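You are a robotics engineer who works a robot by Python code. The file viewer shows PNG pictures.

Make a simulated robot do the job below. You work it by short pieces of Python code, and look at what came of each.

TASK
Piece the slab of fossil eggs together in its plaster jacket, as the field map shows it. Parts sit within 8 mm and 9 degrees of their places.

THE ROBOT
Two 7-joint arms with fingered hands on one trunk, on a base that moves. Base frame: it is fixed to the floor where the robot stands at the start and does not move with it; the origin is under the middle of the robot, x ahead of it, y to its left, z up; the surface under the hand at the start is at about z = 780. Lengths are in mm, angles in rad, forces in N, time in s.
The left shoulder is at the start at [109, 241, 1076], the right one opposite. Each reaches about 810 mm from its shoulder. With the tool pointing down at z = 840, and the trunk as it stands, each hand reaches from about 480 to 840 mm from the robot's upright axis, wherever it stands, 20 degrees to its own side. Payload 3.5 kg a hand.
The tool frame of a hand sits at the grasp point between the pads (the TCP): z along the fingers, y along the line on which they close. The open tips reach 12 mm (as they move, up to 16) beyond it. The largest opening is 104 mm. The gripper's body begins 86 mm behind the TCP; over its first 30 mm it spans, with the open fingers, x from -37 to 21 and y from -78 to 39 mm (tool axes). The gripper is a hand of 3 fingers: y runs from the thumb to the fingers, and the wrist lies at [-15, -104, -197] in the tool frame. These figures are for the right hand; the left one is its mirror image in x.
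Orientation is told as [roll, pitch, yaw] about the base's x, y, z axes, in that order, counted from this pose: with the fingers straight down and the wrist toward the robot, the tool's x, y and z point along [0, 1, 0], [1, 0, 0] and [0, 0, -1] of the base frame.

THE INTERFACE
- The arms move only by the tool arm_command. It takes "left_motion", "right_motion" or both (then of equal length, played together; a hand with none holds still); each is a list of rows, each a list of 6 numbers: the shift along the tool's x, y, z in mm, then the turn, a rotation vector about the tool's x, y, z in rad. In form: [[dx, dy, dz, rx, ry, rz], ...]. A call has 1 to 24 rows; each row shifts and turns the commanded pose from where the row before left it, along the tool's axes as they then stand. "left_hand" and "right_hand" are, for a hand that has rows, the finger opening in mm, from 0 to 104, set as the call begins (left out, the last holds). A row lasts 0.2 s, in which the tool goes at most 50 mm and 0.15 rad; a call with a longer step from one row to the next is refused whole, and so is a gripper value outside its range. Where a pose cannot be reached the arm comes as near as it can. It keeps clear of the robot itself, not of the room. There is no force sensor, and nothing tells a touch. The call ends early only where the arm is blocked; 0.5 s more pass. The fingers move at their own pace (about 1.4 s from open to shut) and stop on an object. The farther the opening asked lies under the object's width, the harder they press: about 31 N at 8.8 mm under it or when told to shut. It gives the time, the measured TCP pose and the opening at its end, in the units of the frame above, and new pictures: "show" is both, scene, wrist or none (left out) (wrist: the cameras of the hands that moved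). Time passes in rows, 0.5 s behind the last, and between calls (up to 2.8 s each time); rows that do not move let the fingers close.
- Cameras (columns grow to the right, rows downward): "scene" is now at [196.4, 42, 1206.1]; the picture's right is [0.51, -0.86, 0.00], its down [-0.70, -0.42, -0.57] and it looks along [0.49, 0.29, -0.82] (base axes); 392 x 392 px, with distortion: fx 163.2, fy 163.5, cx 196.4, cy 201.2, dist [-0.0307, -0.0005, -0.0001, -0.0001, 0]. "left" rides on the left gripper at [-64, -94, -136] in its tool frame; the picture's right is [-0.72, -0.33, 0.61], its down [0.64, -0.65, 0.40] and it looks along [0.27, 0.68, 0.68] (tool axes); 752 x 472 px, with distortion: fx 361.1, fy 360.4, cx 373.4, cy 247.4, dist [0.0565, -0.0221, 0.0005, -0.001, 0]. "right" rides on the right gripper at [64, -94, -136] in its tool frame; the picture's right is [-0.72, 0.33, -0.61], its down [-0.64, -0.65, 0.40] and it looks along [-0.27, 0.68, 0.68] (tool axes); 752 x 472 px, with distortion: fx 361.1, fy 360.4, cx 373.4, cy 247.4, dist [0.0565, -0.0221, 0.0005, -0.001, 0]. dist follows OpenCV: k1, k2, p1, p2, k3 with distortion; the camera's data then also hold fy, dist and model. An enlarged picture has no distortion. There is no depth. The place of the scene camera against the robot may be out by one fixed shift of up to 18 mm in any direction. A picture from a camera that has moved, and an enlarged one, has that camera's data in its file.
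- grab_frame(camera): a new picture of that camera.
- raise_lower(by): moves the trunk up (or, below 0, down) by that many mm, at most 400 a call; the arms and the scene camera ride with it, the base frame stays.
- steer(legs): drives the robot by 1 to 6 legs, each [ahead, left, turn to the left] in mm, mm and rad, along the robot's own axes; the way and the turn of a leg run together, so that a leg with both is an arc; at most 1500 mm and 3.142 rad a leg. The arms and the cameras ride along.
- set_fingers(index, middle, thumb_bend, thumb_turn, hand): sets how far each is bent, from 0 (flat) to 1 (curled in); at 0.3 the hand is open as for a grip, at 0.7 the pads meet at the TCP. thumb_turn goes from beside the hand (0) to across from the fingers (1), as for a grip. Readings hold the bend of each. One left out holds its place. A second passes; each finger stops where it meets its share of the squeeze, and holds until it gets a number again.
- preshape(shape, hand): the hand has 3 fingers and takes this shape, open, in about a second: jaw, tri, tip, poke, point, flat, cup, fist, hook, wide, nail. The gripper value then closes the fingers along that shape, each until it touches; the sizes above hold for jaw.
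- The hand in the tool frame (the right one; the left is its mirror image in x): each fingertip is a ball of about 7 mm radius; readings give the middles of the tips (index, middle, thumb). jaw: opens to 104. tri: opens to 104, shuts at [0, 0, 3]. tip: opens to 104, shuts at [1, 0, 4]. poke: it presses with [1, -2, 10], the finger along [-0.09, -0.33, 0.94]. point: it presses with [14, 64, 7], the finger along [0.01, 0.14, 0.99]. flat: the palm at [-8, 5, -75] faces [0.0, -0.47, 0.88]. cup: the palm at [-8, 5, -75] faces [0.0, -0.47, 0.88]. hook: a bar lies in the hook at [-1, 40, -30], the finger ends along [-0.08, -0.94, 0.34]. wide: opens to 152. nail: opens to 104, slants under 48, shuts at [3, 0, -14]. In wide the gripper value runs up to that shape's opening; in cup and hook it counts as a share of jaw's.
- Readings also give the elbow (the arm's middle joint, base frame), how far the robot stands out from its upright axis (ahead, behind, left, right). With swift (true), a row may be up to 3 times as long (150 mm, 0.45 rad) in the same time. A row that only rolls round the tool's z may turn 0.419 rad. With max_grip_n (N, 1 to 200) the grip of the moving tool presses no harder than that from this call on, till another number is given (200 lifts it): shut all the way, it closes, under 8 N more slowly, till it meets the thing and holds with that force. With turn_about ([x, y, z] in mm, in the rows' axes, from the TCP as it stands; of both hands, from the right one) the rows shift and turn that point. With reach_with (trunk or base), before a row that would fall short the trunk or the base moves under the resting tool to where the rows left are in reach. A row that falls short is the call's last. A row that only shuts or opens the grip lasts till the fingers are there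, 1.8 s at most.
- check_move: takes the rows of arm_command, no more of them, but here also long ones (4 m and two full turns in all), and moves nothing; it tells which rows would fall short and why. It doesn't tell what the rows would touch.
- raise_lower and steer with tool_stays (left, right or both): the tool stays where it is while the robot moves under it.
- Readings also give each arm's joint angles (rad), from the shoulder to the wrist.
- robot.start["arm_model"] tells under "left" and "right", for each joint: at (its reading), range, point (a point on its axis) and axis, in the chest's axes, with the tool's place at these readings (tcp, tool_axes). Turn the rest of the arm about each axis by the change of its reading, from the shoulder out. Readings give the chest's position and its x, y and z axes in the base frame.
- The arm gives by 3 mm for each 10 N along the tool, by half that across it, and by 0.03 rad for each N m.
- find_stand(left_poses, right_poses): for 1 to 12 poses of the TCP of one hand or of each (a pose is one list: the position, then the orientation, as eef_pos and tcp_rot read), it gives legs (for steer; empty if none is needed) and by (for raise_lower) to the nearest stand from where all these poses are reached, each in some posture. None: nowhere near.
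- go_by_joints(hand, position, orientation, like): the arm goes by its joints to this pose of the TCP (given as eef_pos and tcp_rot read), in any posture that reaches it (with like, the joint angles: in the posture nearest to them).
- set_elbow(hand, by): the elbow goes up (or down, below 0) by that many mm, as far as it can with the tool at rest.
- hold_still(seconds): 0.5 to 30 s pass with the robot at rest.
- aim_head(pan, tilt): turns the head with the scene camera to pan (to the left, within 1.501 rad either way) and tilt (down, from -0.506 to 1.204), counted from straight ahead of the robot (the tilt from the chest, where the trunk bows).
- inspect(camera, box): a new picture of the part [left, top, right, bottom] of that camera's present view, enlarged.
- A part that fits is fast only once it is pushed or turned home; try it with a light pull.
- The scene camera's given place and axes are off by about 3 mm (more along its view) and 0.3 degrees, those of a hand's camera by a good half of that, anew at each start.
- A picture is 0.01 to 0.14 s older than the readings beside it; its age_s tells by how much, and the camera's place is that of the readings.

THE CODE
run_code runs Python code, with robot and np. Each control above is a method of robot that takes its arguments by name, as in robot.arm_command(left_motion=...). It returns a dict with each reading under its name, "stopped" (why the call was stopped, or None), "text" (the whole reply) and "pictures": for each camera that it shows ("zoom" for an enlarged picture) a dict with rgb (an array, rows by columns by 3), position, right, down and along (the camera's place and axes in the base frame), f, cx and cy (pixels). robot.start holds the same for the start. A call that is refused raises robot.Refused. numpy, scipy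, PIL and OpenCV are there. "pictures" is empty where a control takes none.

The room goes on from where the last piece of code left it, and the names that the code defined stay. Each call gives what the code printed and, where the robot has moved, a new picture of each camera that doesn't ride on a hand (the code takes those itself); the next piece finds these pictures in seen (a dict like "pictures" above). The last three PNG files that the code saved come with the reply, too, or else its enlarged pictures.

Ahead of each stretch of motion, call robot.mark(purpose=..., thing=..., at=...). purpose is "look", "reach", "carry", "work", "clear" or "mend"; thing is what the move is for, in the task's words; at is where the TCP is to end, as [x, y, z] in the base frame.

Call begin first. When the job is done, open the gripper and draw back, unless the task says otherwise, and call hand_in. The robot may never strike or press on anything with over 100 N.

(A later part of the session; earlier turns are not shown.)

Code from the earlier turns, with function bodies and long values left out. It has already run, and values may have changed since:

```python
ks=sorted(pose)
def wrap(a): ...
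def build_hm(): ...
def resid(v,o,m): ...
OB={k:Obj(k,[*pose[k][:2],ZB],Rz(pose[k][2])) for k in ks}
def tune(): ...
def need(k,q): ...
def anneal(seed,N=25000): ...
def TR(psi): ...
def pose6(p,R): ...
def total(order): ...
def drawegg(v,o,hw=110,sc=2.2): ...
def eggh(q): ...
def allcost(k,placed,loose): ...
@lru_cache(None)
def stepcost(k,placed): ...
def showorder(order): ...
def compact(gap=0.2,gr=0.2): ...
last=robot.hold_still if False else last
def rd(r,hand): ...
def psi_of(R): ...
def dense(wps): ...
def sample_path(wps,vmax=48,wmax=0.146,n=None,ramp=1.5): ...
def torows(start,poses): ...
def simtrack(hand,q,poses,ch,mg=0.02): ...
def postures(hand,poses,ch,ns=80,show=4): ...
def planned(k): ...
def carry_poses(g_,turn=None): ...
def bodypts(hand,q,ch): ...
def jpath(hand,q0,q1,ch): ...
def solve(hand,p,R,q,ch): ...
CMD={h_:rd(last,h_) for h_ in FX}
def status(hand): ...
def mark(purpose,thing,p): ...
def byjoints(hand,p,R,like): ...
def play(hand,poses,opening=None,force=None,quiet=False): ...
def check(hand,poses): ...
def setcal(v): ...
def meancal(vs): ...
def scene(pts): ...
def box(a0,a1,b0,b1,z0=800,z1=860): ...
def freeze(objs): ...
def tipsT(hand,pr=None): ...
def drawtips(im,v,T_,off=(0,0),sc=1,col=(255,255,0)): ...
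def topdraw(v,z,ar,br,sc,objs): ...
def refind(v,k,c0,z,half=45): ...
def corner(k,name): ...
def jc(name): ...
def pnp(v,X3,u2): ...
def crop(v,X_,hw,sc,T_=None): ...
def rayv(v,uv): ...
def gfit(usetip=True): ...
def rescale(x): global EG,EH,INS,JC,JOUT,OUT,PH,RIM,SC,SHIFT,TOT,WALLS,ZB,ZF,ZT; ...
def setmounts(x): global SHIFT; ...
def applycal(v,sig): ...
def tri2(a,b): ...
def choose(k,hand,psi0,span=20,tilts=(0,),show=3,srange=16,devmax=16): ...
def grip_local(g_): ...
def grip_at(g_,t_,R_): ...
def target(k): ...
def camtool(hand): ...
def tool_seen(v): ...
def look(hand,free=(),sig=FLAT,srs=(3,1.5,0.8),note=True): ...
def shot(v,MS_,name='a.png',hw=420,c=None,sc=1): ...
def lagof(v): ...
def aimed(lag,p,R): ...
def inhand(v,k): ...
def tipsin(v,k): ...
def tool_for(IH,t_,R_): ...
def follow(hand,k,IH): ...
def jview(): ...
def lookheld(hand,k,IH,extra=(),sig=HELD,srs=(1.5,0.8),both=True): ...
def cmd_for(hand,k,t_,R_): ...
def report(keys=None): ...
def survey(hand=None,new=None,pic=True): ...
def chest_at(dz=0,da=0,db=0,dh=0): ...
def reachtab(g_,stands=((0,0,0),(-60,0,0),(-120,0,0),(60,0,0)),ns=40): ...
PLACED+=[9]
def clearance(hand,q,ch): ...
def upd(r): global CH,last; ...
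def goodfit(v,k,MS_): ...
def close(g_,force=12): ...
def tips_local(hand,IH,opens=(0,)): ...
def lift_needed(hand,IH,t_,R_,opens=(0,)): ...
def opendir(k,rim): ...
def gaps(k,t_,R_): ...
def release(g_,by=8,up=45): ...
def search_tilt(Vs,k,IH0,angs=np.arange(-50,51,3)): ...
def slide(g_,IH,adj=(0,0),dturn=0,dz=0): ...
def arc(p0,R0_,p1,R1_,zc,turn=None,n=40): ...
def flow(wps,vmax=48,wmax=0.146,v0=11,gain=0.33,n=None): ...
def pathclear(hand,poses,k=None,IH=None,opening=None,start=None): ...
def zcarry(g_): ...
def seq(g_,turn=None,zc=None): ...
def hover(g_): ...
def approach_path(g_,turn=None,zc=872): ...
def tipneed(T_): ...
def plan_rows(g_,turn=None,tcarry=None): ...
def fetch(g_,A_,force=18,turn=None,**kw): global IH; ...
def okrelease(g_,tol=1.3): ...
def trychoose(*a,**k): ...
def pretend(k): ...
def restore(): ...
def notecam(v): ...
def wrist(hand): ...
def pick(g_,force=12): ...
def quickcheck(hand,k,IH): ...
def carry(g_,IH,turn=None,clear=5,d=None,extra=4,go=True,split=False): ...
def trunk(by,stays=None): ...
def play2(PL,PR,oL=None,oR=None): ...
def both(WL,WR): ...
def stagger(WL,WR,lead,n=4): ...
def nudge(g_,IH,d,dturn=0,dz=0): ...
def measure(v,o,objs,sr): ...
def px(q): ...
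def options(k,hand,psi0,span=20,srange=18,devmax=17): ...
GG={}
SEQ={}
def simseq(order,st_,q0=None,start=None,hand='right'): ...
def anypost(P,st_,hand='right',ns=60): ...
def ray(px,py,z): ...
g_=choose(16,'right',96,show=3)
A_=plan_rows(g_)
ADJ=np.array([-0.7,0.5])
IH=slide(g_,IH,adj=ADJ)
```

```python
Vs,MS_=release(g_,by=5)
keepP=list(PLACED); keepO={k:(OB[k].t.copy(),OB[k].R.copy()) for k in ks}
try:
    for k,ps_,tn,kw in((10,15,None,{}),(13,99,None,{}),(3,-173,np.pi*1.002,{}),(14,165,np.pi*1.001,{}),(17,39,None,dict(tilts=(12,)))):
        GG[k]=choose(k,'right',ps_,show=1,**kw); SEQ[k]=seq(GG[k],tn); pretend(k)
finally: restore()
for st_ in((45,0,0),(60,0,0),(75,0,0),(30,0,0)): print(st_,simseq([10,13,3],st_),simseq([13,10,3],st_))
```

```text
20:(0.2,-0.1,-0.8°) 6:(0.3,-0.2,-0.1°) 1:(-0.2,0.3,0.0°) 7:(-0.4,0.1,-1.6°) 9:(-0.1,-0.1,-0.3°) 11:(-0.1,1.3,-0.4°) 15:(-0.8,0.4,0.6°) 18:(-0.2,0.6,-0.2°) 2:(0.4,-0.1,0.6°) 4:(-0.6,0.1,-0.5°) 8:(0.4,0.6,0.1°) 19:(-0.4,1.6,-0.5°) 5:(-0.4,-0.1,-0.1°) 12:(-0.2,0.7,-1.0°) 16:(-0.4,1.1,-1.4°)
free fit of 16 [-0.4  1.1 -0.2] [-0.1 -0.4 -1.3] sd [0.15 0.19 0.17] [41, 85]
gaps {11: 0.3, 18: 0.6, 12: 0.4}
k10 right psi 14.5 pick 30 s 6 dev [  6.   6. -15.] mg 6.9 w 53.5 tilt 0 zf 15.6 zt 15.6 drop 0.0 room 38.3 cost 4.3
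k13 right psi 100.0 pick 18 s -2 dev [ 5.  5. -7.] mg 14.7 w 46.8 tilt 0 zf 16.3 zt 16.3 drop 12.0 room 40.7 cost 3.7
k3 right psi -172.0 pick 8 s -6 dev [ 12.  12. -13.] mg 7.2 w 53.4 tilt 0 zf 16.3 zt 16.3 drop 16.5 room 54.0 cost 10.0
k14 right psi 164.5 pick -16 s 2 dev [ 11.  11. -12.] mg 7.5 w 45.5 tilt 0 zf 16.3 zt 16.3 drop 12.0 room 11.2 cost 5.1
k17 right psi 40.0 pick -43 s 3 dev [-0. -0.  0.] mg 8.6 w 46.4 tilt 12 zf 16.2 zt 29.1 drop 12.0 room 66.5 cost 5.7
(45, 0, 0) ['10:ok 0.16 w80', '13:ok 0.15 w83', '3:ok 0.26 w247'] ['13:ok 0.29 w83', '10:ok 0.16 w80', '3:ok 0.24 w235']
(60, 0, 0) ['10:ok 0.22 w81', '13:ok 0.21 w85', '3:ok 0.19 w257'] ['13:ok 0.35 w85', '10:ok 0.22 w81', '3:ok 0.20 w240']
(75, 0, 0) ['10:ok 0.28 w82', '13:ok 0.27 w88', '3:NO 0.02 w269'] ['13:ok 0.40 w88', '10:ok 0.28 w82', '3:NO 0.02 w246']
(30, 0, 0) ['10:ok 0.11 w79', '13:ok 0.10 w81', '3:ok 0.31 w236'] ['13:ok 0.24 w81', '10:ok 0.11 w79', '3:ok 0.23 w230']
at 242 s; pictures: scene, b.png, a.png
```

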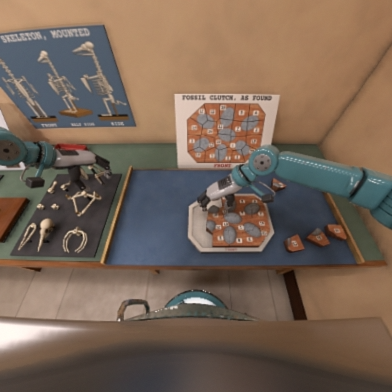

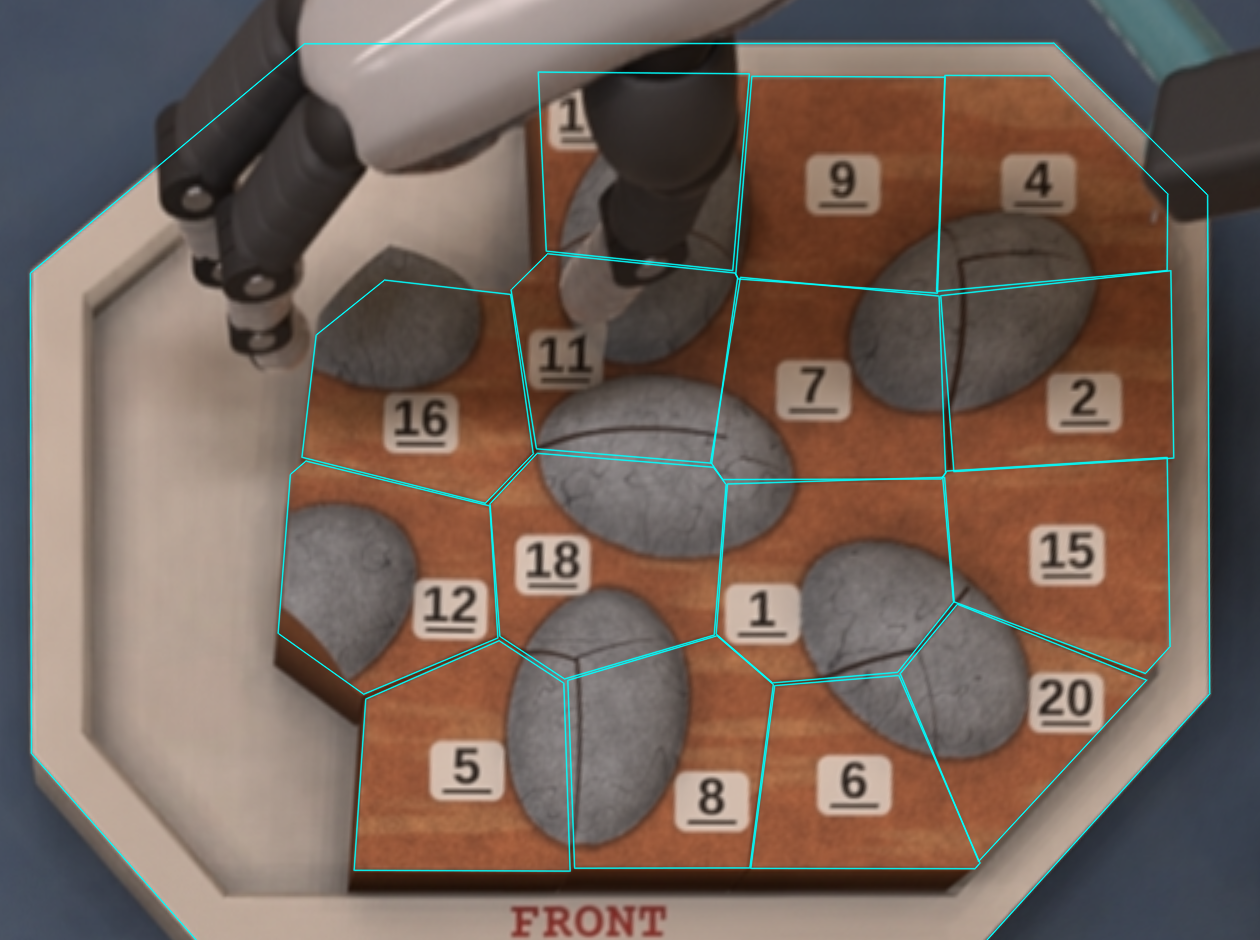

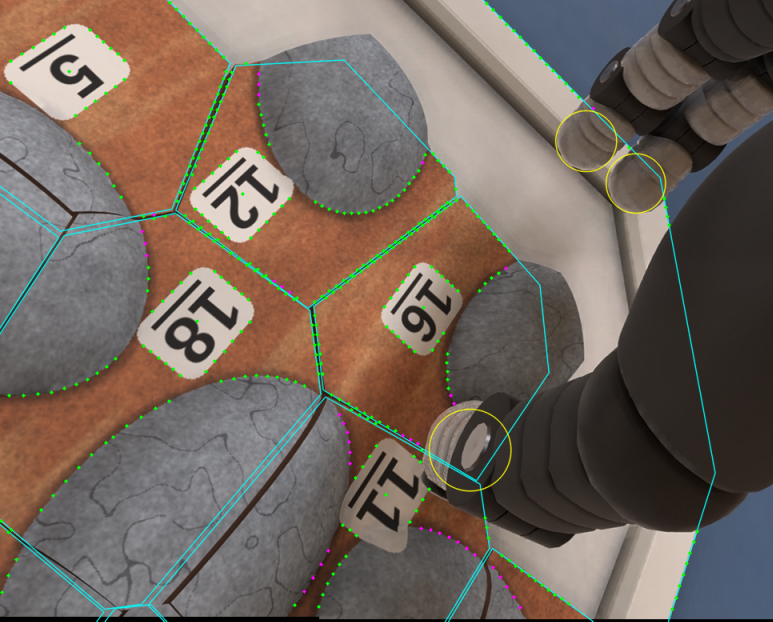

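```python
g_=GG[13]; mark('reach','piece 13',grip_at(g_,OB[13].t,OB[13].R)[0])
trunk(55)
g_=choose(13,'right',99,show=2); A_=plan_rows(g_)
```

```text
chest [  22.  246. 1277.] {'right': array([-46.,   8., 922.]), 'left': array([-429.,   51., 1005.])}
k13 right psi 100.0 pick 18 s -2 dev [ 5.  5. -7.] mg 14.7 w 46.8 tilt 0 zf 16.3 zt 16.3 drop 12.0 room 40.7 cost 3.7
k13 right psi 101.5 pick 19 s -1 dev [ 3.  3. -8.] mg 16.5 w 46.6 tilt 0 zf 16.3 zt 16.3 drop 12.0 room 39.0 cost 3.8
12 rows: every row is in reach [(12.3, 13), (37.7, 'rim'), (187.6, 'wall')]
 my model [ True] [0.32] {'table': -51.0, 'board': 182.0, 'back': 323.0, 'wall': 85.0}
at 243 s; pictures: scene
```

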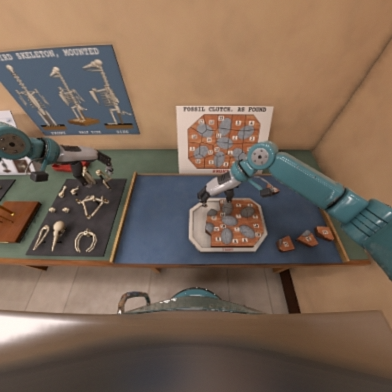

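```python
IH=fetch(g_,A_,clear=6,extra=5)
```

```text
right t=245.9 tcp [ 222.1 -102.1  843.1] psi 17.6 lag [-0.5  0.1  0.5] [1. 0. 2.] w 61.6 tips [[6.1, 38.3, 4.0], [-11.5, 37.5, 4.0], [0.9, -39.5, 3.8]] q [-0.14  1.4  -0.61  2.13  0.26 -0.51  0.98]
seen tcp-read [-0.5  0.  -0.3] [ 2. -0. -2.] cam sd [0.1  0.05 0.06] | 13: d[ 0.  -0.  -0.  -0.   0.   0.1] n109/113
seen tcp-read [-0.   0.3  1.1] [ 0. -1. -2.] cam sd [0.1  0.05 0.07] | 13: d[ 0.  -0.  -0.  -0.   0.  -0.1] n90/96
off [ 0.6 -0.1 -0.1] tips over foot [15.9 15.9 15.9]
right t=248.8 tcp [ 223.7 -102.4  810. ] psi 17.6 lag [0.1 0.  0.2] [ 5. -0.  1.] w 39.3 tips [[5.5, 26.3, 4.5], [-11.5, 27.8, 4.0], [-0.4, -30.2, 2.7]] q [-0.12  1.29 -0.65  2.02  0.24 -0.48  0.9 ]
seen tcp-read [-0.7  0.7  0.2] [ 1. -1. -1.] cam sd [0.1  0.05 0.07] | 13: d[ 0.7 -1.2 -0.1 -0.1  0.  -1.7] n79/85
tip heights [15.8 16.4 17.4] from faces [4.7 5.2 5.4]
drop 11.7 open 0.64 off [-6.6  6.6  0. ] first stop 16.7 gaps there {11: 8.5, 19: 5.9, 16: 5.4, 'rim': -6.5} at target {11: -0.8, 19: -0.4, 16: -0.5, 'rim': 2.2}
17 rows; clear [(4.5, 16), (5.8, 19), (8.2, 11)]
right t=252.7 tcp [-45.9  67.8 840.6] psi 101.8 lag [-0.7 -1.7 -0. ] [ 3. -0.  3.] w 39.2 tips [[5.5, 26.3, 4.5], [-11.5, 27.8, 4.0], [-0.4, -29.5, 3.0]] q [ 0.96  0.27 -1.03  0.94  1.51 -1.24 -1.4 ]
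held 13: slip [-0.4  0.7 -0.6  0.2 -0.3  0.4] n74/80 n80/94 sd [0.08 0.1  0.1 ] [0.21 0.2  0.17] | from target [-7.2  6.4 15.9] [ 0.4 -0.1  0.5] cam sd [0.1  0.12 0.1 ]
   nb 16 moved [-0.  -0.1  0.8] n [102, 56]
   nb 11 moved [0.  0.  0.4] n [77, 55]
   nb 19 moved [ 0.2  0.1 -0.2] n [60, 57]
gaps {11: 8.8, 19: 6.4, 16: 5.3, 'rim': -6.6}
at 253 s; pictures: scene, a.png, b.png
```

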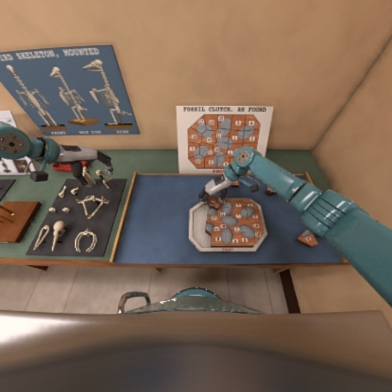

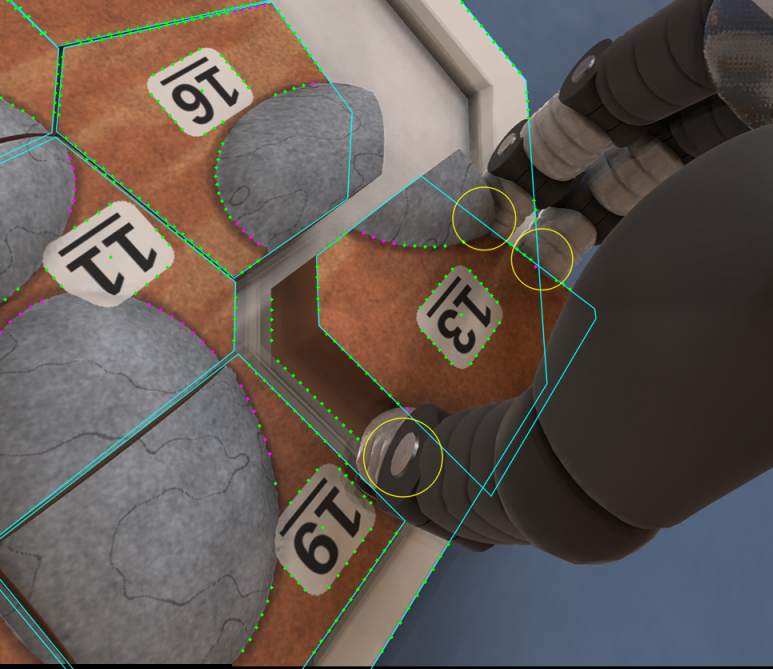

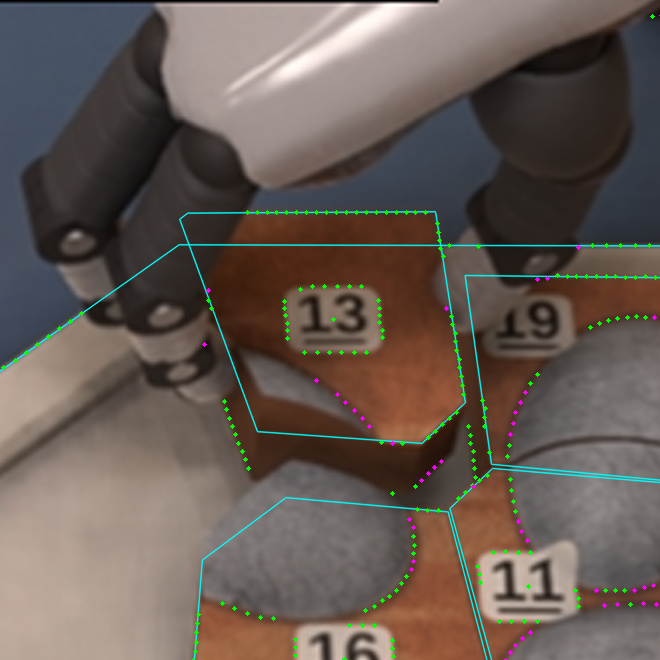

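```python
ADJ=np.array([-0.5,0.8]); IH=slide(g_,IH,adj=ADJ); print(okrelease(g_))
```

```text
release height 10.9
right t=253.9 tcp [-38.4  64.1 836.4] psi 101.3 lag [0.1 0.  0.8] [4. 3. 3.] w 39.4 tips [[5.5, 26.3, 4.5], [-11.5, 27.8, 4.0], [-0.4, -29.5, 3.0]] q [ 0.95  0.29 -1.02  0.96  1.52 -1.24 -1.39]
held 13: slip [0.1 0.5 0.  1.1 0.3 0.9] n55/63 n71/85 sd [0.09 0.1  0.1 ] [0.24 0.21 0.19] | from target [-0.6  2.1 12. ] [1.  0.4 1. ] cam sd [0.1  0.13 0.11]
   nb 16 moved [-0.  0. -0.] n [102, 57]
   nb 11 moved [ 0.  0. -0.] n [77, 55]
   nb 19 moved [ 0.3 -0.1 -0. ] n [29, 33]
gaps {11: 1.1, 19: 0.2, 16: 1.5, 'rim': -0.3} fingers clear by 2.1
Traceback (most recent call last):
  File "code141", line 1, in <module>
    ADJ=np.array([-0.5,0.8]); IH=slide(g_,IH,adj=ADJ); print(okrelease(g_))
                                                             ~~~~~~~~~^^^^
  File "code75", line 4, in okrelease
    if np.linalg.norm(e-ADJ)>tol or np.abs(r).max()>2.5: raise RuntimeError('not at its place: %s %s'%(e.round(1),r.round(1)))
                                                         ^^^^^^^^^^^^^^^^^^^^^^^^^^^^^^^^^^^^^^^^^^^^^^^^^^^^^^^^^^^^^^^^^^^^^
RuntimeError: not at its place: [-0.6  2.1] [1.  0.4 1. ]
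at 254 s; pictures: scene, a.png, b.png
```

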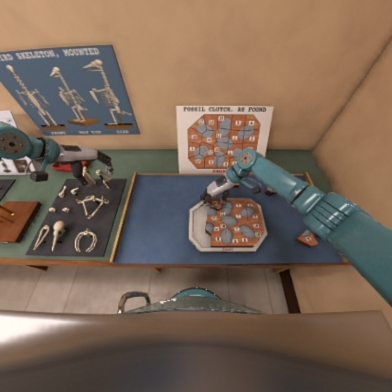

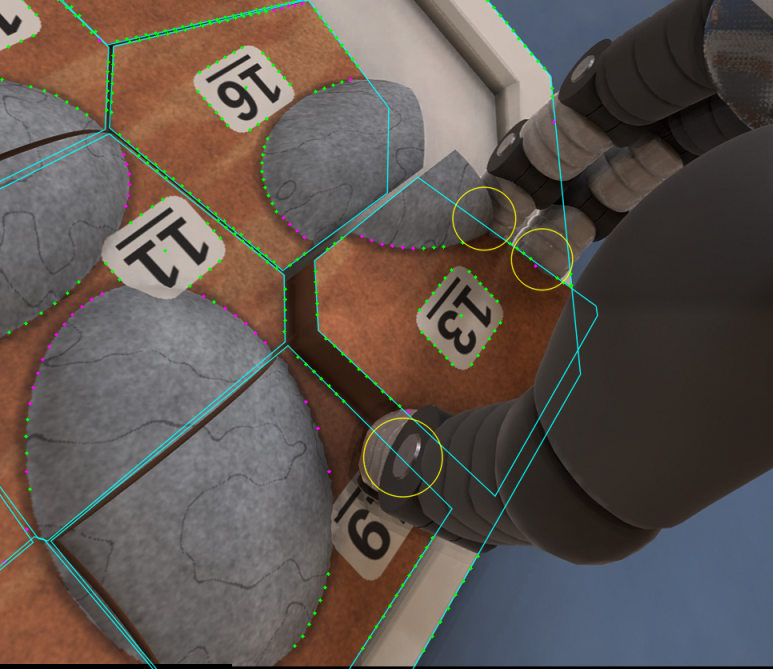

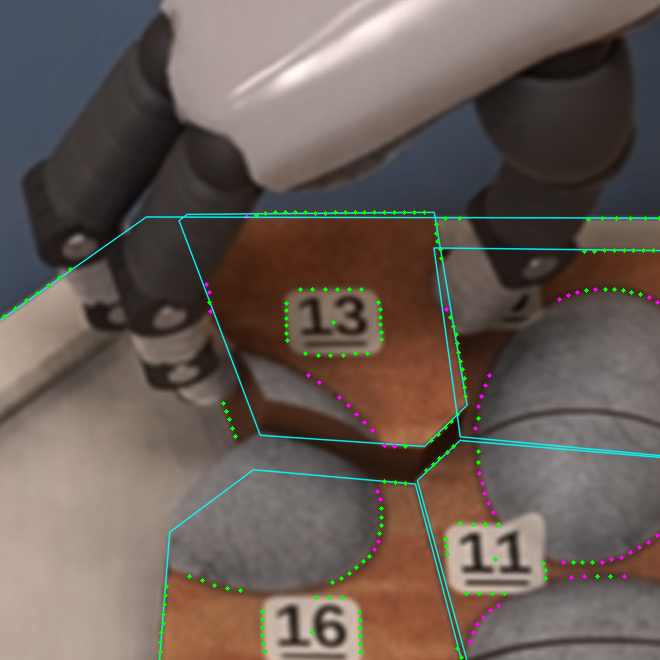

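```python
IH=nudge(g_,IH,(0,-1.2),dturn=-0.7); print(okrelease(g_))
```

```text
held 13: slip [ 0.2  0.1  0.1  0.1 -0.1  0.2] n54/62 n71/83 sd [0.09 0.1  0.1 ] [0.23 0.21 0.18] | from target [-0.5  0.9 11.6] [1.1 0.2 0.6] cam sd [0.1  0.13 0.11]
   nb 16 moved [ 0.   0.  -0.2] n [102, 57]
   nb 11 moved [-0. -0. -0.] n [77, 55]
   nb 19 moved [ 0.  -0.1 -0. ] n [28, 32]
gaps {11: 0.2, 19: 0.2, 16: 0.4, 'rim': 1.1}
None
at 254 s; pictures: scene, a.png, b.png
```

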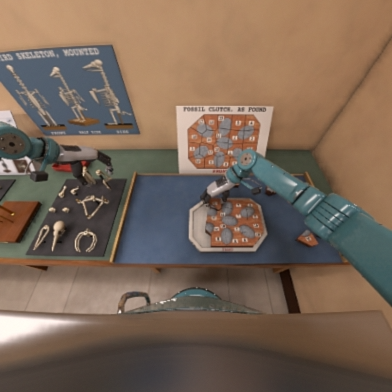

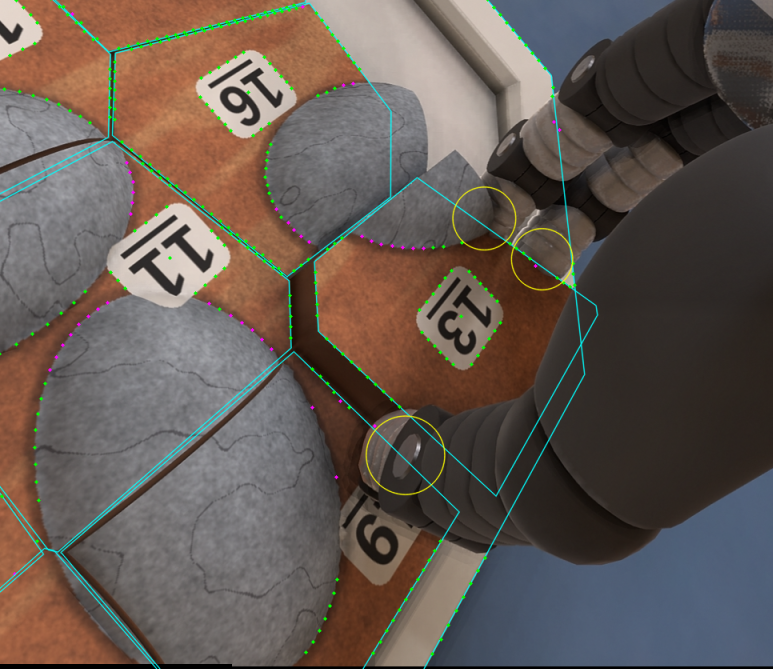

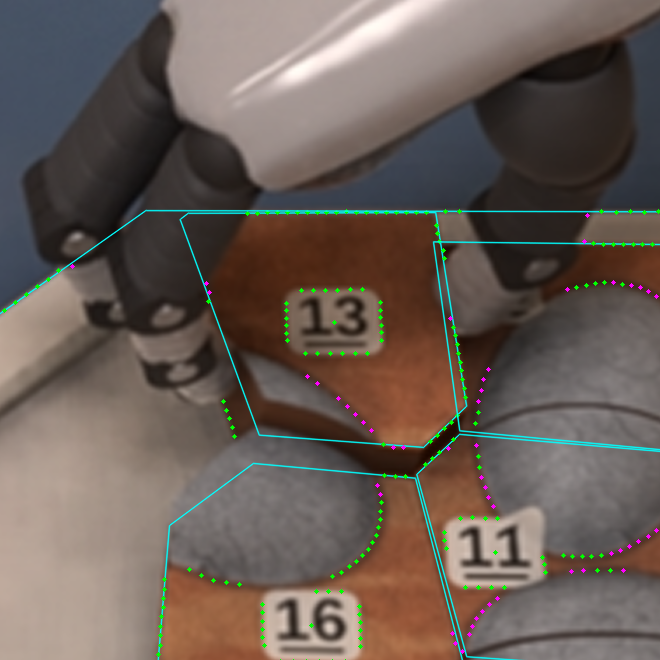

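```python
Vs,MS_=release(g_,by=5)
g_=choose(10,'right',15,show=3); A_=plan_rows(g_)
```

```text
20:(0.3,-0.0,-0.6°) 6:(0.4,-0.2,-0.0°) 1:(-0.2,0.2,0.1°) 7:(-0.6,0.2,-1.1°) 9:(-0.3,-0.1,0.0°) 11:(-0.1,1.1,-0.0°) 15:(-0.7,0.5,0.8°) 18:(-0.2,0.5,-0.4°) 2:(0.4,0.2,0.5°) 4:(-0.7,0.3,-0.5°) 8:(0.5,0.5,0.1°) 19:(-0.3,1.6,-0.3°) 5:(-0.2,-0.1,-0.1°) 12:(-0.2,0.6,-0.8°) 16:(-0.5,0.8,-0.6°) 13:(-0.6,1.1,-0.2°)
free fit of 13 [-0.7  0.9 -0. ] [-0.7  0.3 -0.2] sd [0.09 0.09 0.1 ] [75, 87]
gaps {11: 0.6, 19: 0.5, 16: 0.8, 'rim': 1.1}
k10 right psi 14.5 pick 30 s 6 dev [  6.   6. -15.] mg 6.9 w 53.5 tilt 0 zf 15.6 zt 15.6 drop 0.0 room 54.4 cost 4.3
k10 right psi 16.0 pick 32 s 6 dev [  4.   4. -16.] mg 7.7 w 53.6 tilt 0 zf 15.6 zt 15.6 drop 0.0 room 53.7 cost 4.5
k10 right psi 16.0 pick 32 s 5 dev [  4.   4. -16.] mg 6.7 w 53.9 tilt 0 zf 15.6 zt 15.6 drop 0.0 room 52.9 cost 4.6
11 rows: every row is in reach [(7.5, 10), (20.3, 13), (20.6, 16)]
 my model [ True] [0.19] {'table': -52.0, 'board': 208.0, 'back': 335.0, 'wall': 80.0}
at 256 s; pictures: scene, b.png, a.png
```

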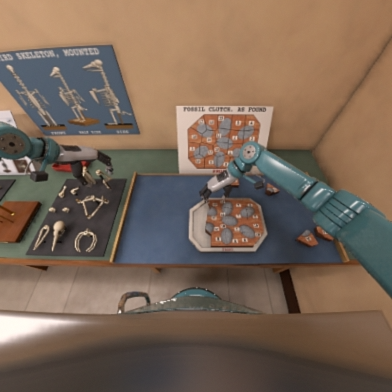

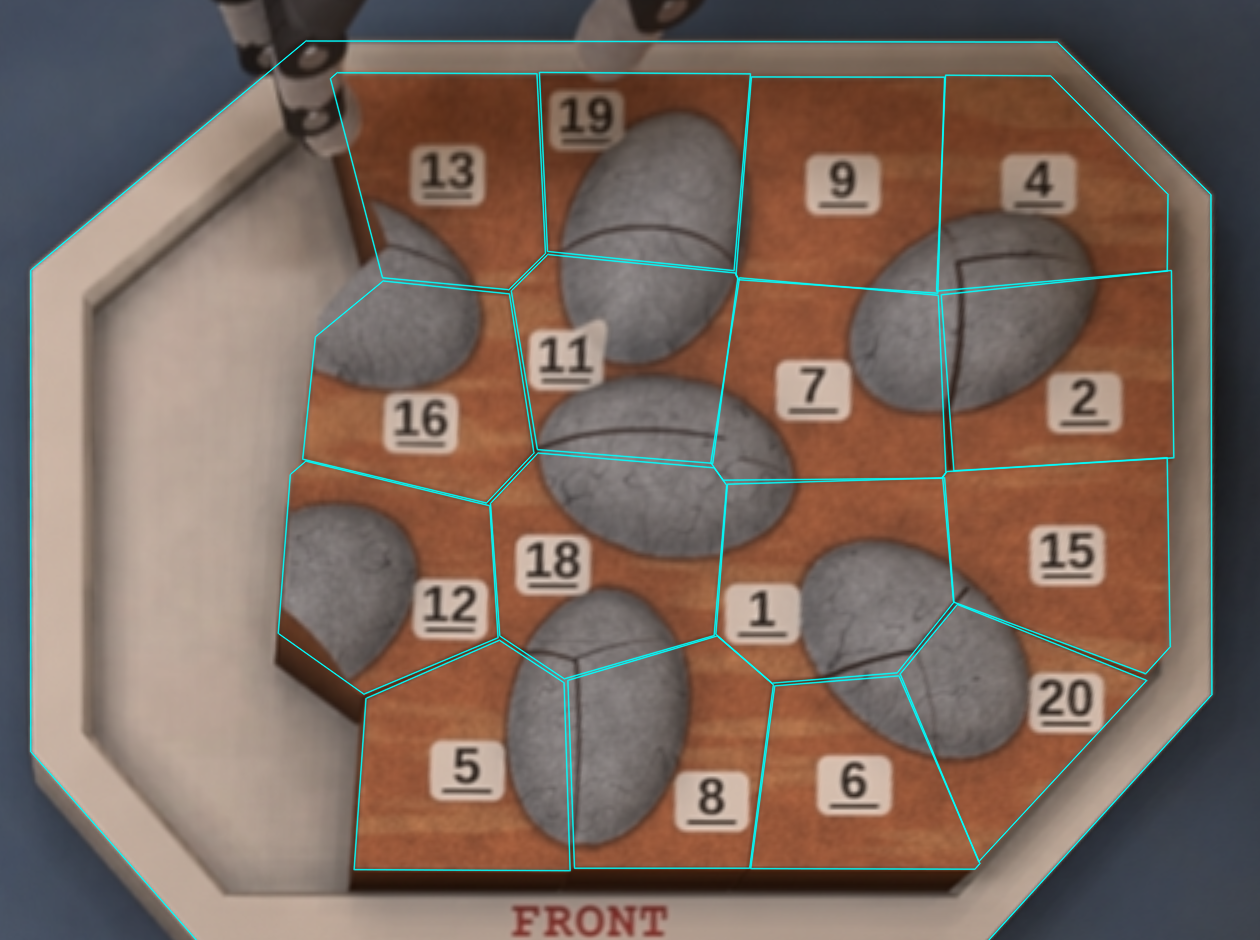

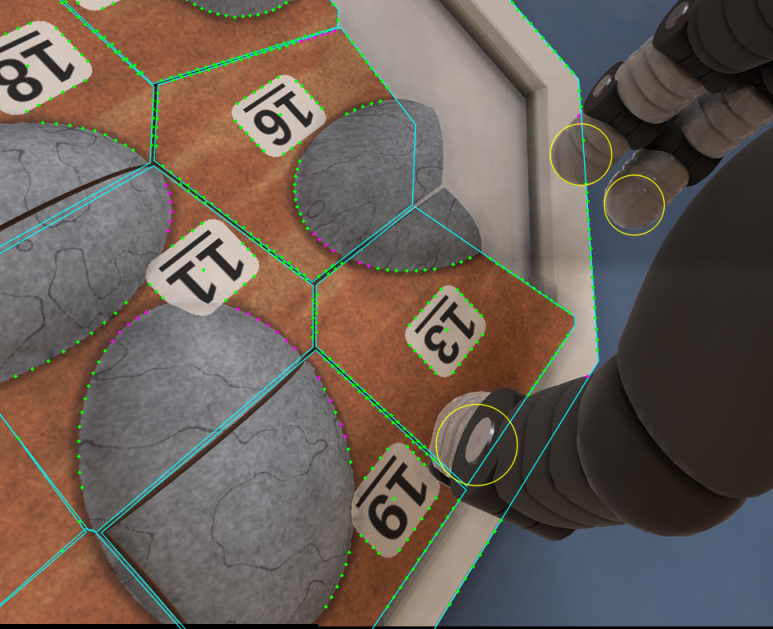

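```python
mark('reach','piece 10',grip_at(g_,OB[10].t,OB[10].R)[0]); play('right',A_,opening=g_['w']+15)
IH=pick(g_,force=16)
IH=carry(g_,IH,go=False)
```

```text
right t=259.3 tcp [309.6 -86.9 842.6] psi 30.3 lag [ 0.3 -0.   0. ] [ 4. -3. -1.] w 66.6 tips [[5.9, 40.5, 3.9], [-11.2, 41.0, 4.1], [0.3, -41.2, 3.1]] q [ 0.13  1.52 -0.88  1.8   1.78 -0.17 -0.63]
seen tcp-read [-1.1  0.2 -0.5] [ 1.  2. -0.] cam sd [0.19 0.09 0.14] | 10: d[ 0.   0.2 -0.  -0.   0.  -0. ] n104/111
seen tcp-read [0.3 0.6 0.8] [ 1. -1. -0.] cam sd [0.24 0.18 0.18] | 10: d[-0.2  0.1 -0.  -0.   0.   0. ] n101/104
off [-0.3 -0.2  0.6] tips over foot [15.9 15.7 17. ]
right t=262.0 tcp [308.4 -87.5 809.5] psi 30.3 lag [-1.6 -0.7 -0.4] [ 1. -1. -3.] w 47.6 tips [[6.3, 29.7, 4.1], [-10.3, 33.4, 3.8], [0.0, -31.9, 2.6]] q [ 0.12  1.42 -0.87  1.71  1.81 -0.19 -0.72]
seen tcp-read [0.2 0.6 0.7] [ 1. -1.  0.] cam sd [0.26 0.19 0.19] | 10: d[ 0.7 -0.8 -0.1 -0.1  0.   0.2] n89/94
tip heights [16.1 16.4 17.7] from faces [4.3 6.3 5.1]
drop 0.6 open 0.86 off [-5.2 -2.6  0. ] first stop 12.6 gaps there {5: 5.1, 12: 5.6, 'rim': -4.1} at target {5: 0.1, 12: 0.4, 'rim': 0.1}
15 rows; clear [(4.2, 12), (4.9, 5), (5.1, 'rim')]
at 262 s; pictures: scene, a.png
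```

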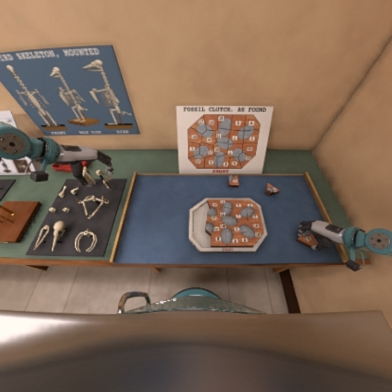

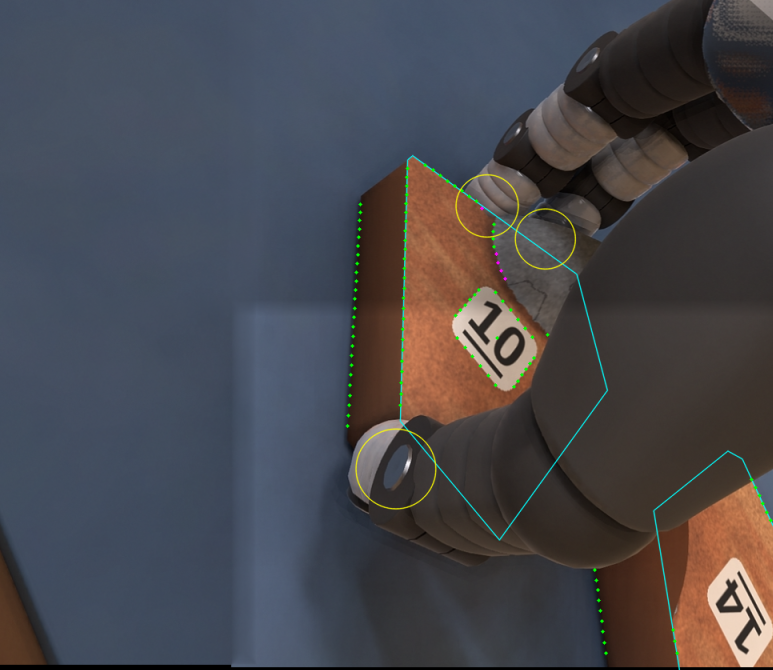

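```python
IH=carry(g_,IH,split=True)
```

```text
drop 0.6 open 0.86 off [-5.2 -2.6  0. ] first stop 12.6 gaps there {5: 5.1, 12: 5.6, 'rim': -4.1} at target {5: 0.1, 12: 0.4, 'rim': 0.1}
15 rows; clear [(4.2, 12), (4.9, 5), (5.1, 'rim')]
after lift: slip [ 0.1 -0.2 -0.1 -0.1  0.7 -0. ] n 95 True
right t=265.9 tcp [-97.2 -90.4 836.1] psi 14.0 lag [ 0.2 -1.7 -0.5] [ 0. -3.  0.] w 46.8 tips [[6.3, 29.7, 4.1], [-11.4, 32.3, 3.4], [-0.8, -32.3, 2.9]] q [ 0.33  0.34 -1.12  2.02 -0.14 -1.42  0.94]
held 10: slip [ 0.1 -0.4 -0.5 -0.5  1.1  0.7] n89/95 n26/39 sd [0.11 0.23 0.23] [0.33 0.3  0.27] | from target [-4.5 -4.  11.2] [-0.5  0.9  0.7] cam sd [0.12 0.07 0.13]
   nb 5 moved [0.1 0.2 0.1] n [19, 0]
   nb 12 moved [ 0.4  0.4 -0.2] n [0, 13]
gaps {5: 4.2, 12: 6.7, 'rim': -4.9}
at 266 s; pictures: scene, a.png, b.png
```

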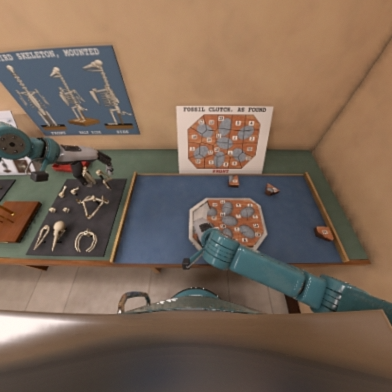

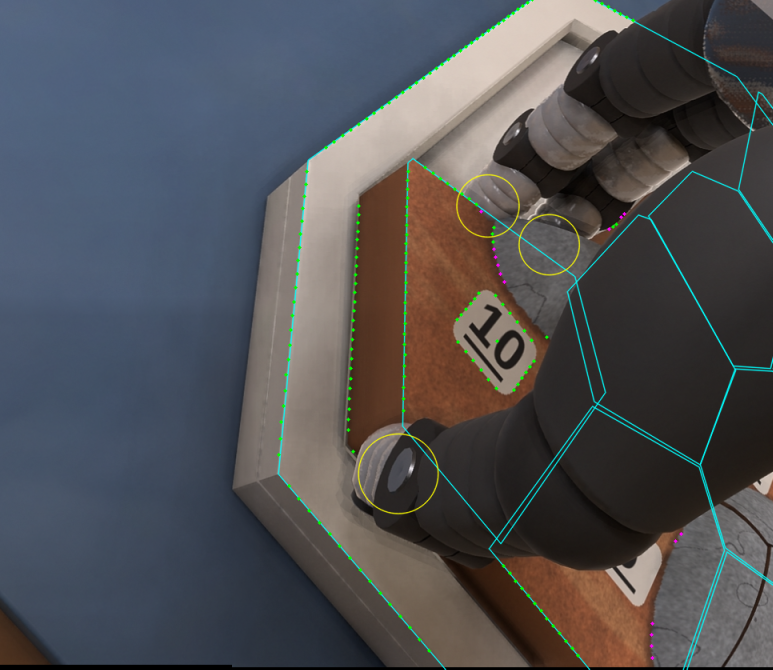

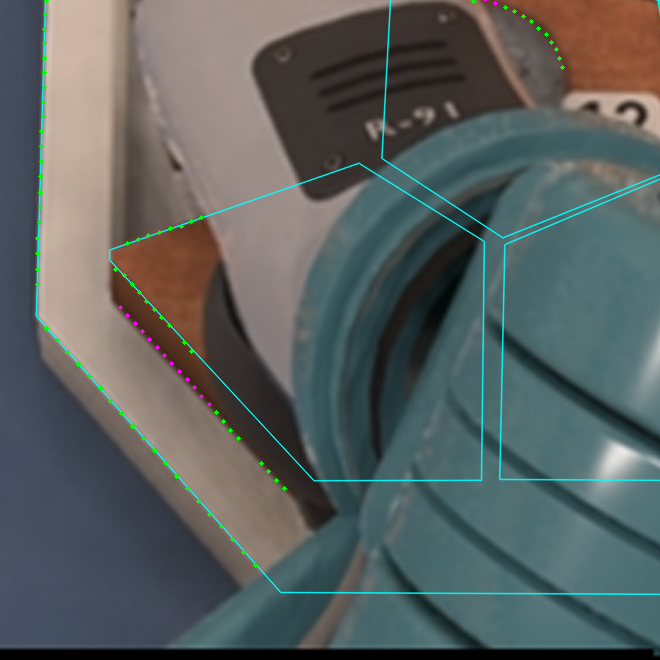

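```python
ADJ=np.array([-0.3,0.5]); IH=slide(g_,IH,adj=ADJ); print(okrelease(g_))
```

```text
release height 0.8
right t=267.0 tcp [-93.3 -85.8 826. ] psi 13.5 lag [ 0.2 -1.4 -0.1] [3. 2. 3.] w 46.6 tips [[6.3, 29.7, 4.1], [-11.4, 32.3, 3.4], [-0.8, -32.3, 2.9]] q [ 0.33  0.34 -1.12  1.98 -0.16 -1.39  0.95]
held 10: slip [-0.2 -0.1  0.1 -0.2  0.4  0.4] n61/70 n19/32 sd [0.12 0.27 0.24] [0.37 0.3  0.29] | from target [-1.4  1.4  1.4] [-0.1  0.8  0.6] cam sd [0.11 0.08 0.13]
   nb 5 moved [0.4 0.  0. ] n [21, 0]
   nb 12 moved [ 0.3  0.3 -0.2] n [2, 12]
gaps {5: 1.9, 12: 1.0, 'rim': 1.0} fingers clear by 4.8
Traceback (most recent call last):
  File "code146", line 1, in <module>
    ADJ=np.array([-0.3,0.5]); IH=slide(g_,IH,adj=ADJ); print(okrelease(g_))
                                                             ~~~~~~~~~^^^^
  File "code75", line 4, in okrelease
    if np.linalg.norm(e-ADJ)>tol or np.abs(r).max()>2.5: raise RuntimeError('not at its place: %s %s'%(e.round(1),r.round(1)))
                                                         ^^^^^^^^^^^^^^^^^^^^^^^^^^^^^^^^^^^^^^^^^^^^^^^^^^^^^^^^^^^^^^^^^^^^^
RuntimeError: not at its place: [-1.4  1.4] [-0.1  0.8  0.6]
at 267 s; pictures: scene, a.png, b.png
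```

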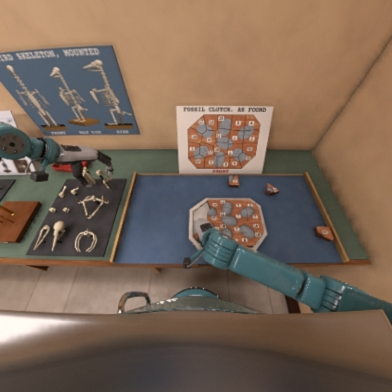

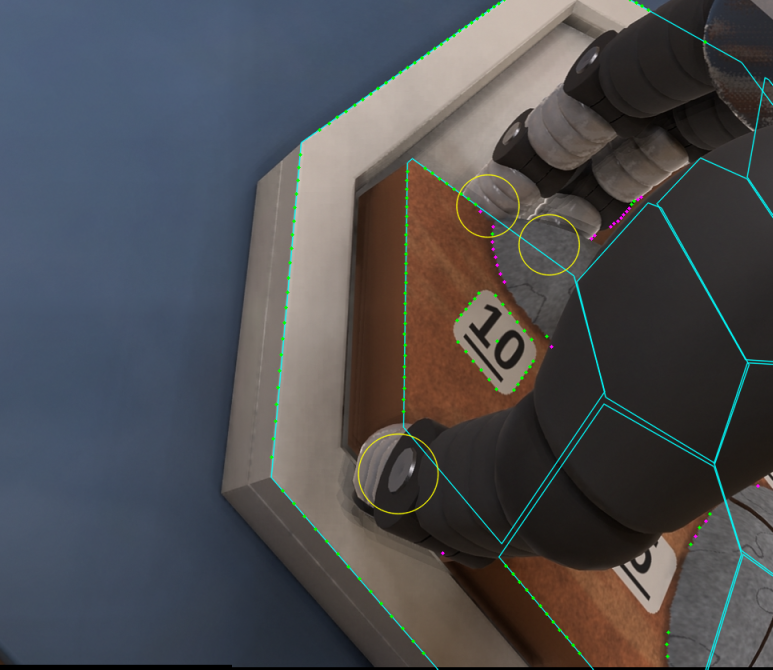

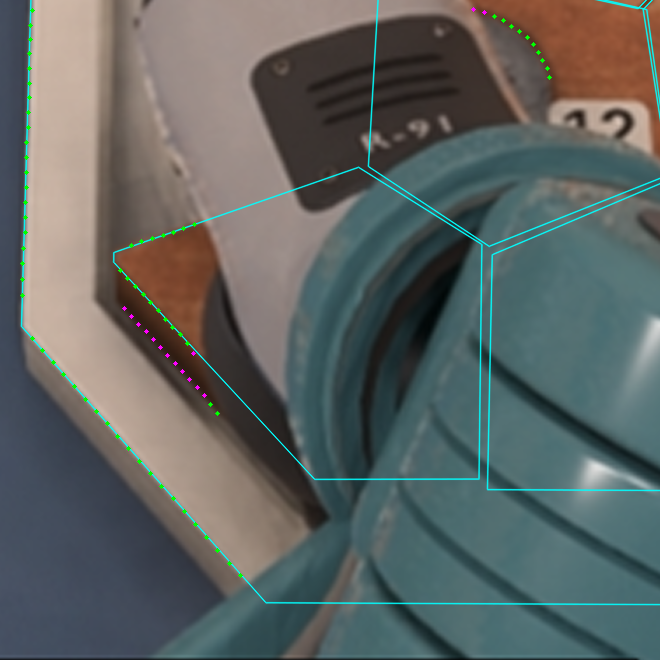

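```python
IH=nudge(g_,IH,(1.1,-0.9),dturn=-0.4,dz=-0.7); print(okrelease(g_))
```

```text
held 10: slip [-0.2  0.  -0.1  0.1  0.3 -0.1] n86/94 n19/30 sd [0.11 0.25 0.23] [0.35 0.29 0.28] | from target [-0.8  1.2  1.1] [0.  0.8 0.3] cam sd [0.11 0.07 0.13]
   nb 5 moved [ 0.2 -0.  -0. ] n [18, 0]
   nb 12 moved [ 0.   0.1 -0. ] n [0, 11]
gaps {5: 1.6, 12: 0.9, 'rim': 1.2}
None
at 267 s; pictures: scene, a.png, b.png
```

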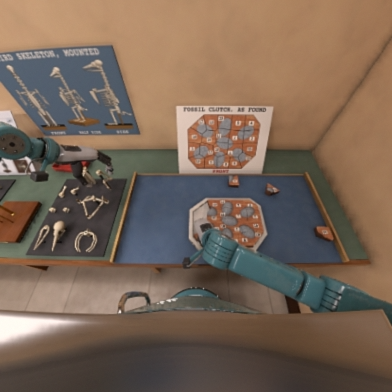

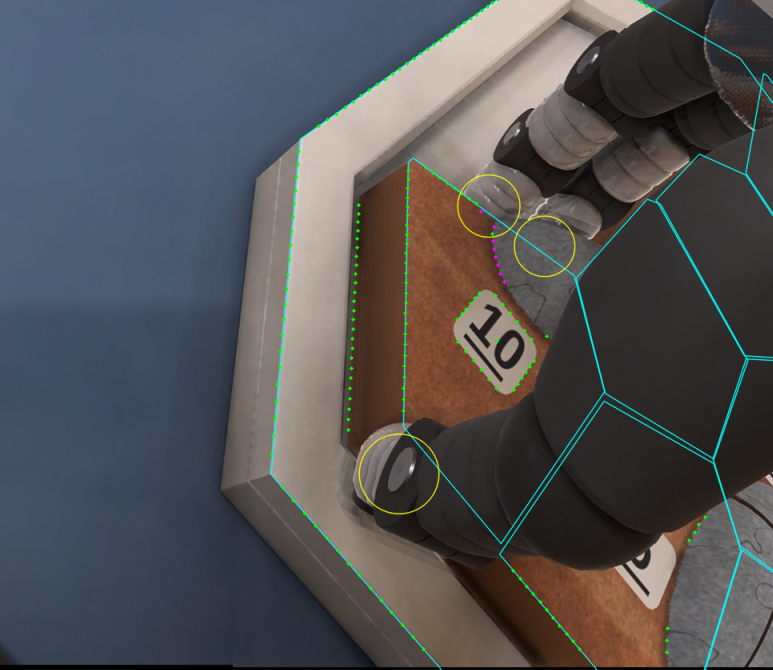

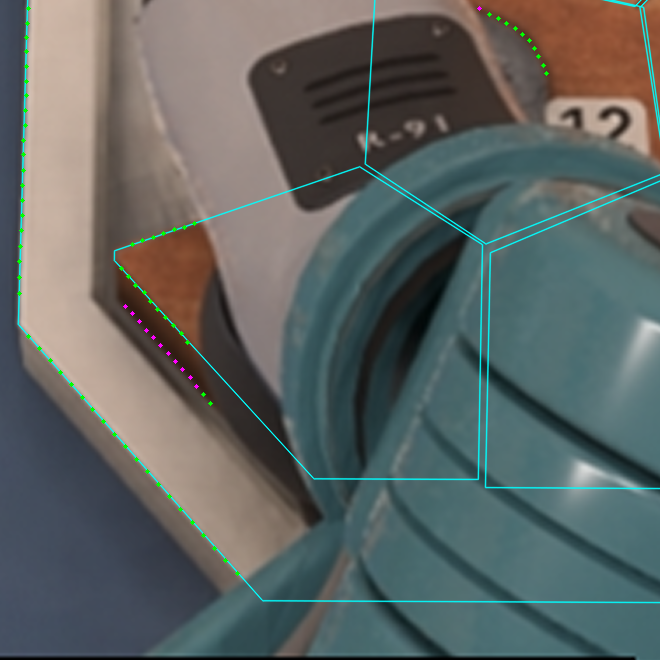

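```python
Vs,MS_=release(g_,by=7)
options(3,'right',-173)
keepP=list(PLACED); keepO={k:(OB[k].t.copy(),OB[k].R.copy()) for k in ks}
try:
    for k,ps_,tn,kw in((3,-173,np.pi*1.002,{}),(14,165,np.pi*1.001,{}),(17,39,None,dict(tilts=(12,)))):
        GG[k]=choose(k,'right',ps_,show=1,**kw); SEQ[k]=seq(GG[k],tn); pretend(k)
finally: restore()
def simseq2(order,st_,turns,q0=None,start=None,hand='right'):
    ch=chest_at(*st_); q=np.array(q0 if q0 is not None else last[hand+'_joint angles'],float); cur=start or CMD[hand]; out=[]
    for k,tn in zip(order,turns):
        P=SEQ[k]; d=wrap(psi_of(P[0][1])-psi_of(cur[1]))
        if tn and np.sign(d)!=tn: d+=tn*2*np.pi
        A_=sample_path(arc(*cur,*P[0],868,d),ramp=0); ok,mm,Q=simtrack(hand,[q],[cur]+A_+P,ch)
        out.append('%d(%.0f):%s %.2f w%d'%(k,np.degrees(d),'ok' if ok[0] else 'NO',mm[0],clearance(hand,Q[:,0],ch)['wall'])); cur=P[-1]; q=Q[-1,0]
    return out
for st_ in((0,0,0),(-25,0,0),(-55,0,0),(-70,0,0),(0,0,50),(-10,0,50),(-25,0,50),(0,0,70)): print(st_,simseq2([3,14,17],st_,[0,-1,-1]),simseq2([14,3,17],st_,[0,-1,-1]))
```

```text
20:(0.4,0.1,-0.7°) 6:(0.7,-0.3,-0.0°) 1:(-0.0,0.2,-0.4°) 7:(-0.5,0.5,-0.6°) 9:(-0.3,0.1,0.2°) 11:(0.0,1.2,-0.3°) 15:(-0.6,0.6,0.8°) 18:(-0.4,1.0,-0.2°) 2:(0.5,0.0,0.5°) 4:(-0.7,0.4,-0.3°) 8:(0.4,0.6,0.2°) 19:(-0.4,1.6,-0.2°) 5:(0.5,0.1,0.1°) 12:(0.1,1.2,-0.7°) 16:(-0.5,0.5,-0.9°) 13:(-0.6,1.2,0.5°) 10:(-0.2,1.5,-0.3°)
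free fit of 10 [-0.3  1.4  0.3] [-0.1  0.2 -0.2] sd [0.13 0.24 0.25] [53, 104]
gaps {5: 1.0, 12: 0.2, 'rim': 1.4}
  mg>=2: mg 2.0 drop 12.2 psi -170.5 s -12 dev [ 11.  11. -14.] com -14.5 need [   12.2    12.  -1008.3]
  mg>=3: mg 3.0 drop 13.1 psi -170.5 s -11 dev [ 11.  11. -14.] com -13.5 need [   13.1    12.  -1008.3]
  mg>=4: mg 4.1 drop 13.9 psi -170.5 s -10 dev [ 11.  11. -14.] com -12.5 need [   13.9    12.  -1008.3]
  mg>=5: mg 5.2 drop 15.3 psi -172.0 s -8 dev [ 12.  12. -13.] com -10.5 need [   15.3    12.  -1008.3]
  mg>=6: mg 6.2 drop 15.9 psi -172.0 s -7 dev [ 12.  12. -13.] com -9.5 need [   15.9    12.  -1008.3]
  mg>=7: mg 7.2 drop 16.5 psi -172.0 s -6 dev [ 12.  12. -13.] com -8.5 need [   16.5    12.  -1008.3]
  mg>=8: mg 8.2 drop 17.6 psi -172.0 s -5 dev [ 12.  12. -13.] com -7.5 need [   17.6    12.  -1008.3]
k3 right psi -172.0 pick 8 s -6 dev [ 12.  12. -13.] mg 7.2 w 53.4 tilt 0 zf 16.3 zt 16.3 drop 16.5 room 54.0 cost 10.0
k14 right psi 164.5 pick -16 s 2 dev [ 11.  11. -12.] mg 7.5 w 45.5 tilt 0 zf 16.3 zt 16.3 drop 12.0 room 11.2 cost 5.1
k17 right psi 40.0 pick -43 s 3 dev [-0. -0.  0.] mg 8.6 w 46.4 tilt 12 zf 16.2 zt 29.1 drop 12.0 room 66.5 cost 5.7
(0, 0, 0) ['3(-5):ok 0.12 w273', '14(-204):NO 0.12 w80', '17(-208):ok 0.24 w218'] ['14(-29):NO 0.19 w80', '3(-157):ok 0.14 w267', '17(-231):ok 0.14 w202']
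(-25, 0, 0) ['3(-5):ok 0.07 w264', '14(-204):ok 0.07 w80', '17(-208):ok 0.19 w210'] ['14(-29):NO 0.02 w80', '3(-157):NO 0.02 w222', '17(-231):NO 0.02 w216']
(-55, 0, 0) ['3(-5):ok 0.02 w258', '14(-204):ok 0.02 w80', '17(-208):ok 0.15 w194'] ['14(-29):NO 0.02 w81', '3(-157):NO 0.02 w227', '17(-231):NO 0.02 w215']
(-70, 0, 0) ['3(-5):NO 0.02 w258', '14(-204):ok 0.02 w79', '17(-208):ok 0.15 w184'] ['14(-29):NO 0.02 w82', '3(-157):NO 0.02 w228', '17(-231):NO 0.02 w215']
(0, 0, 50) ['3(-5):NO 0.18 w234', '14(-204):ok 0.18 w79', '17(-208):ok 0.32 w177'] ['14(-29):NO 0.02 w80', '3(-157):NO 0.02 w224', '17(-231):NO 0.02 w220']
(-10, 0, 50) ['3(-5):NO 0.15 w232', '14(-204):ok 0.15 w79', '17(-208):ok 0.32 w171'] ['14(-29):NO 0.02 w80', '3(-157):NO 0.02 w224', '17(-231):NO 0.02 w221']
(-25, 0, 50) ['3(-5):NO 0.12 w229', '14(-204):ok 0.12 w79', '17(-208):ok 0.31 w164'] ['14(-29):NO 0.02 w80', '3(-157):NO 0.02 w225', '17(-231):NO 0.02 w216']
(0, 0, 70) ['3(-5):NO 0.20 w221', '14(-204):ok 0.20 w79', '17(-208):ok 0.41 w159'] ['14(-29):NO 0.02 w80', '3(-157):NO 0.02 w223', '17(-231):NO 0.02 w220']
at 269 s; pictures: scene, b.png, a.png
```

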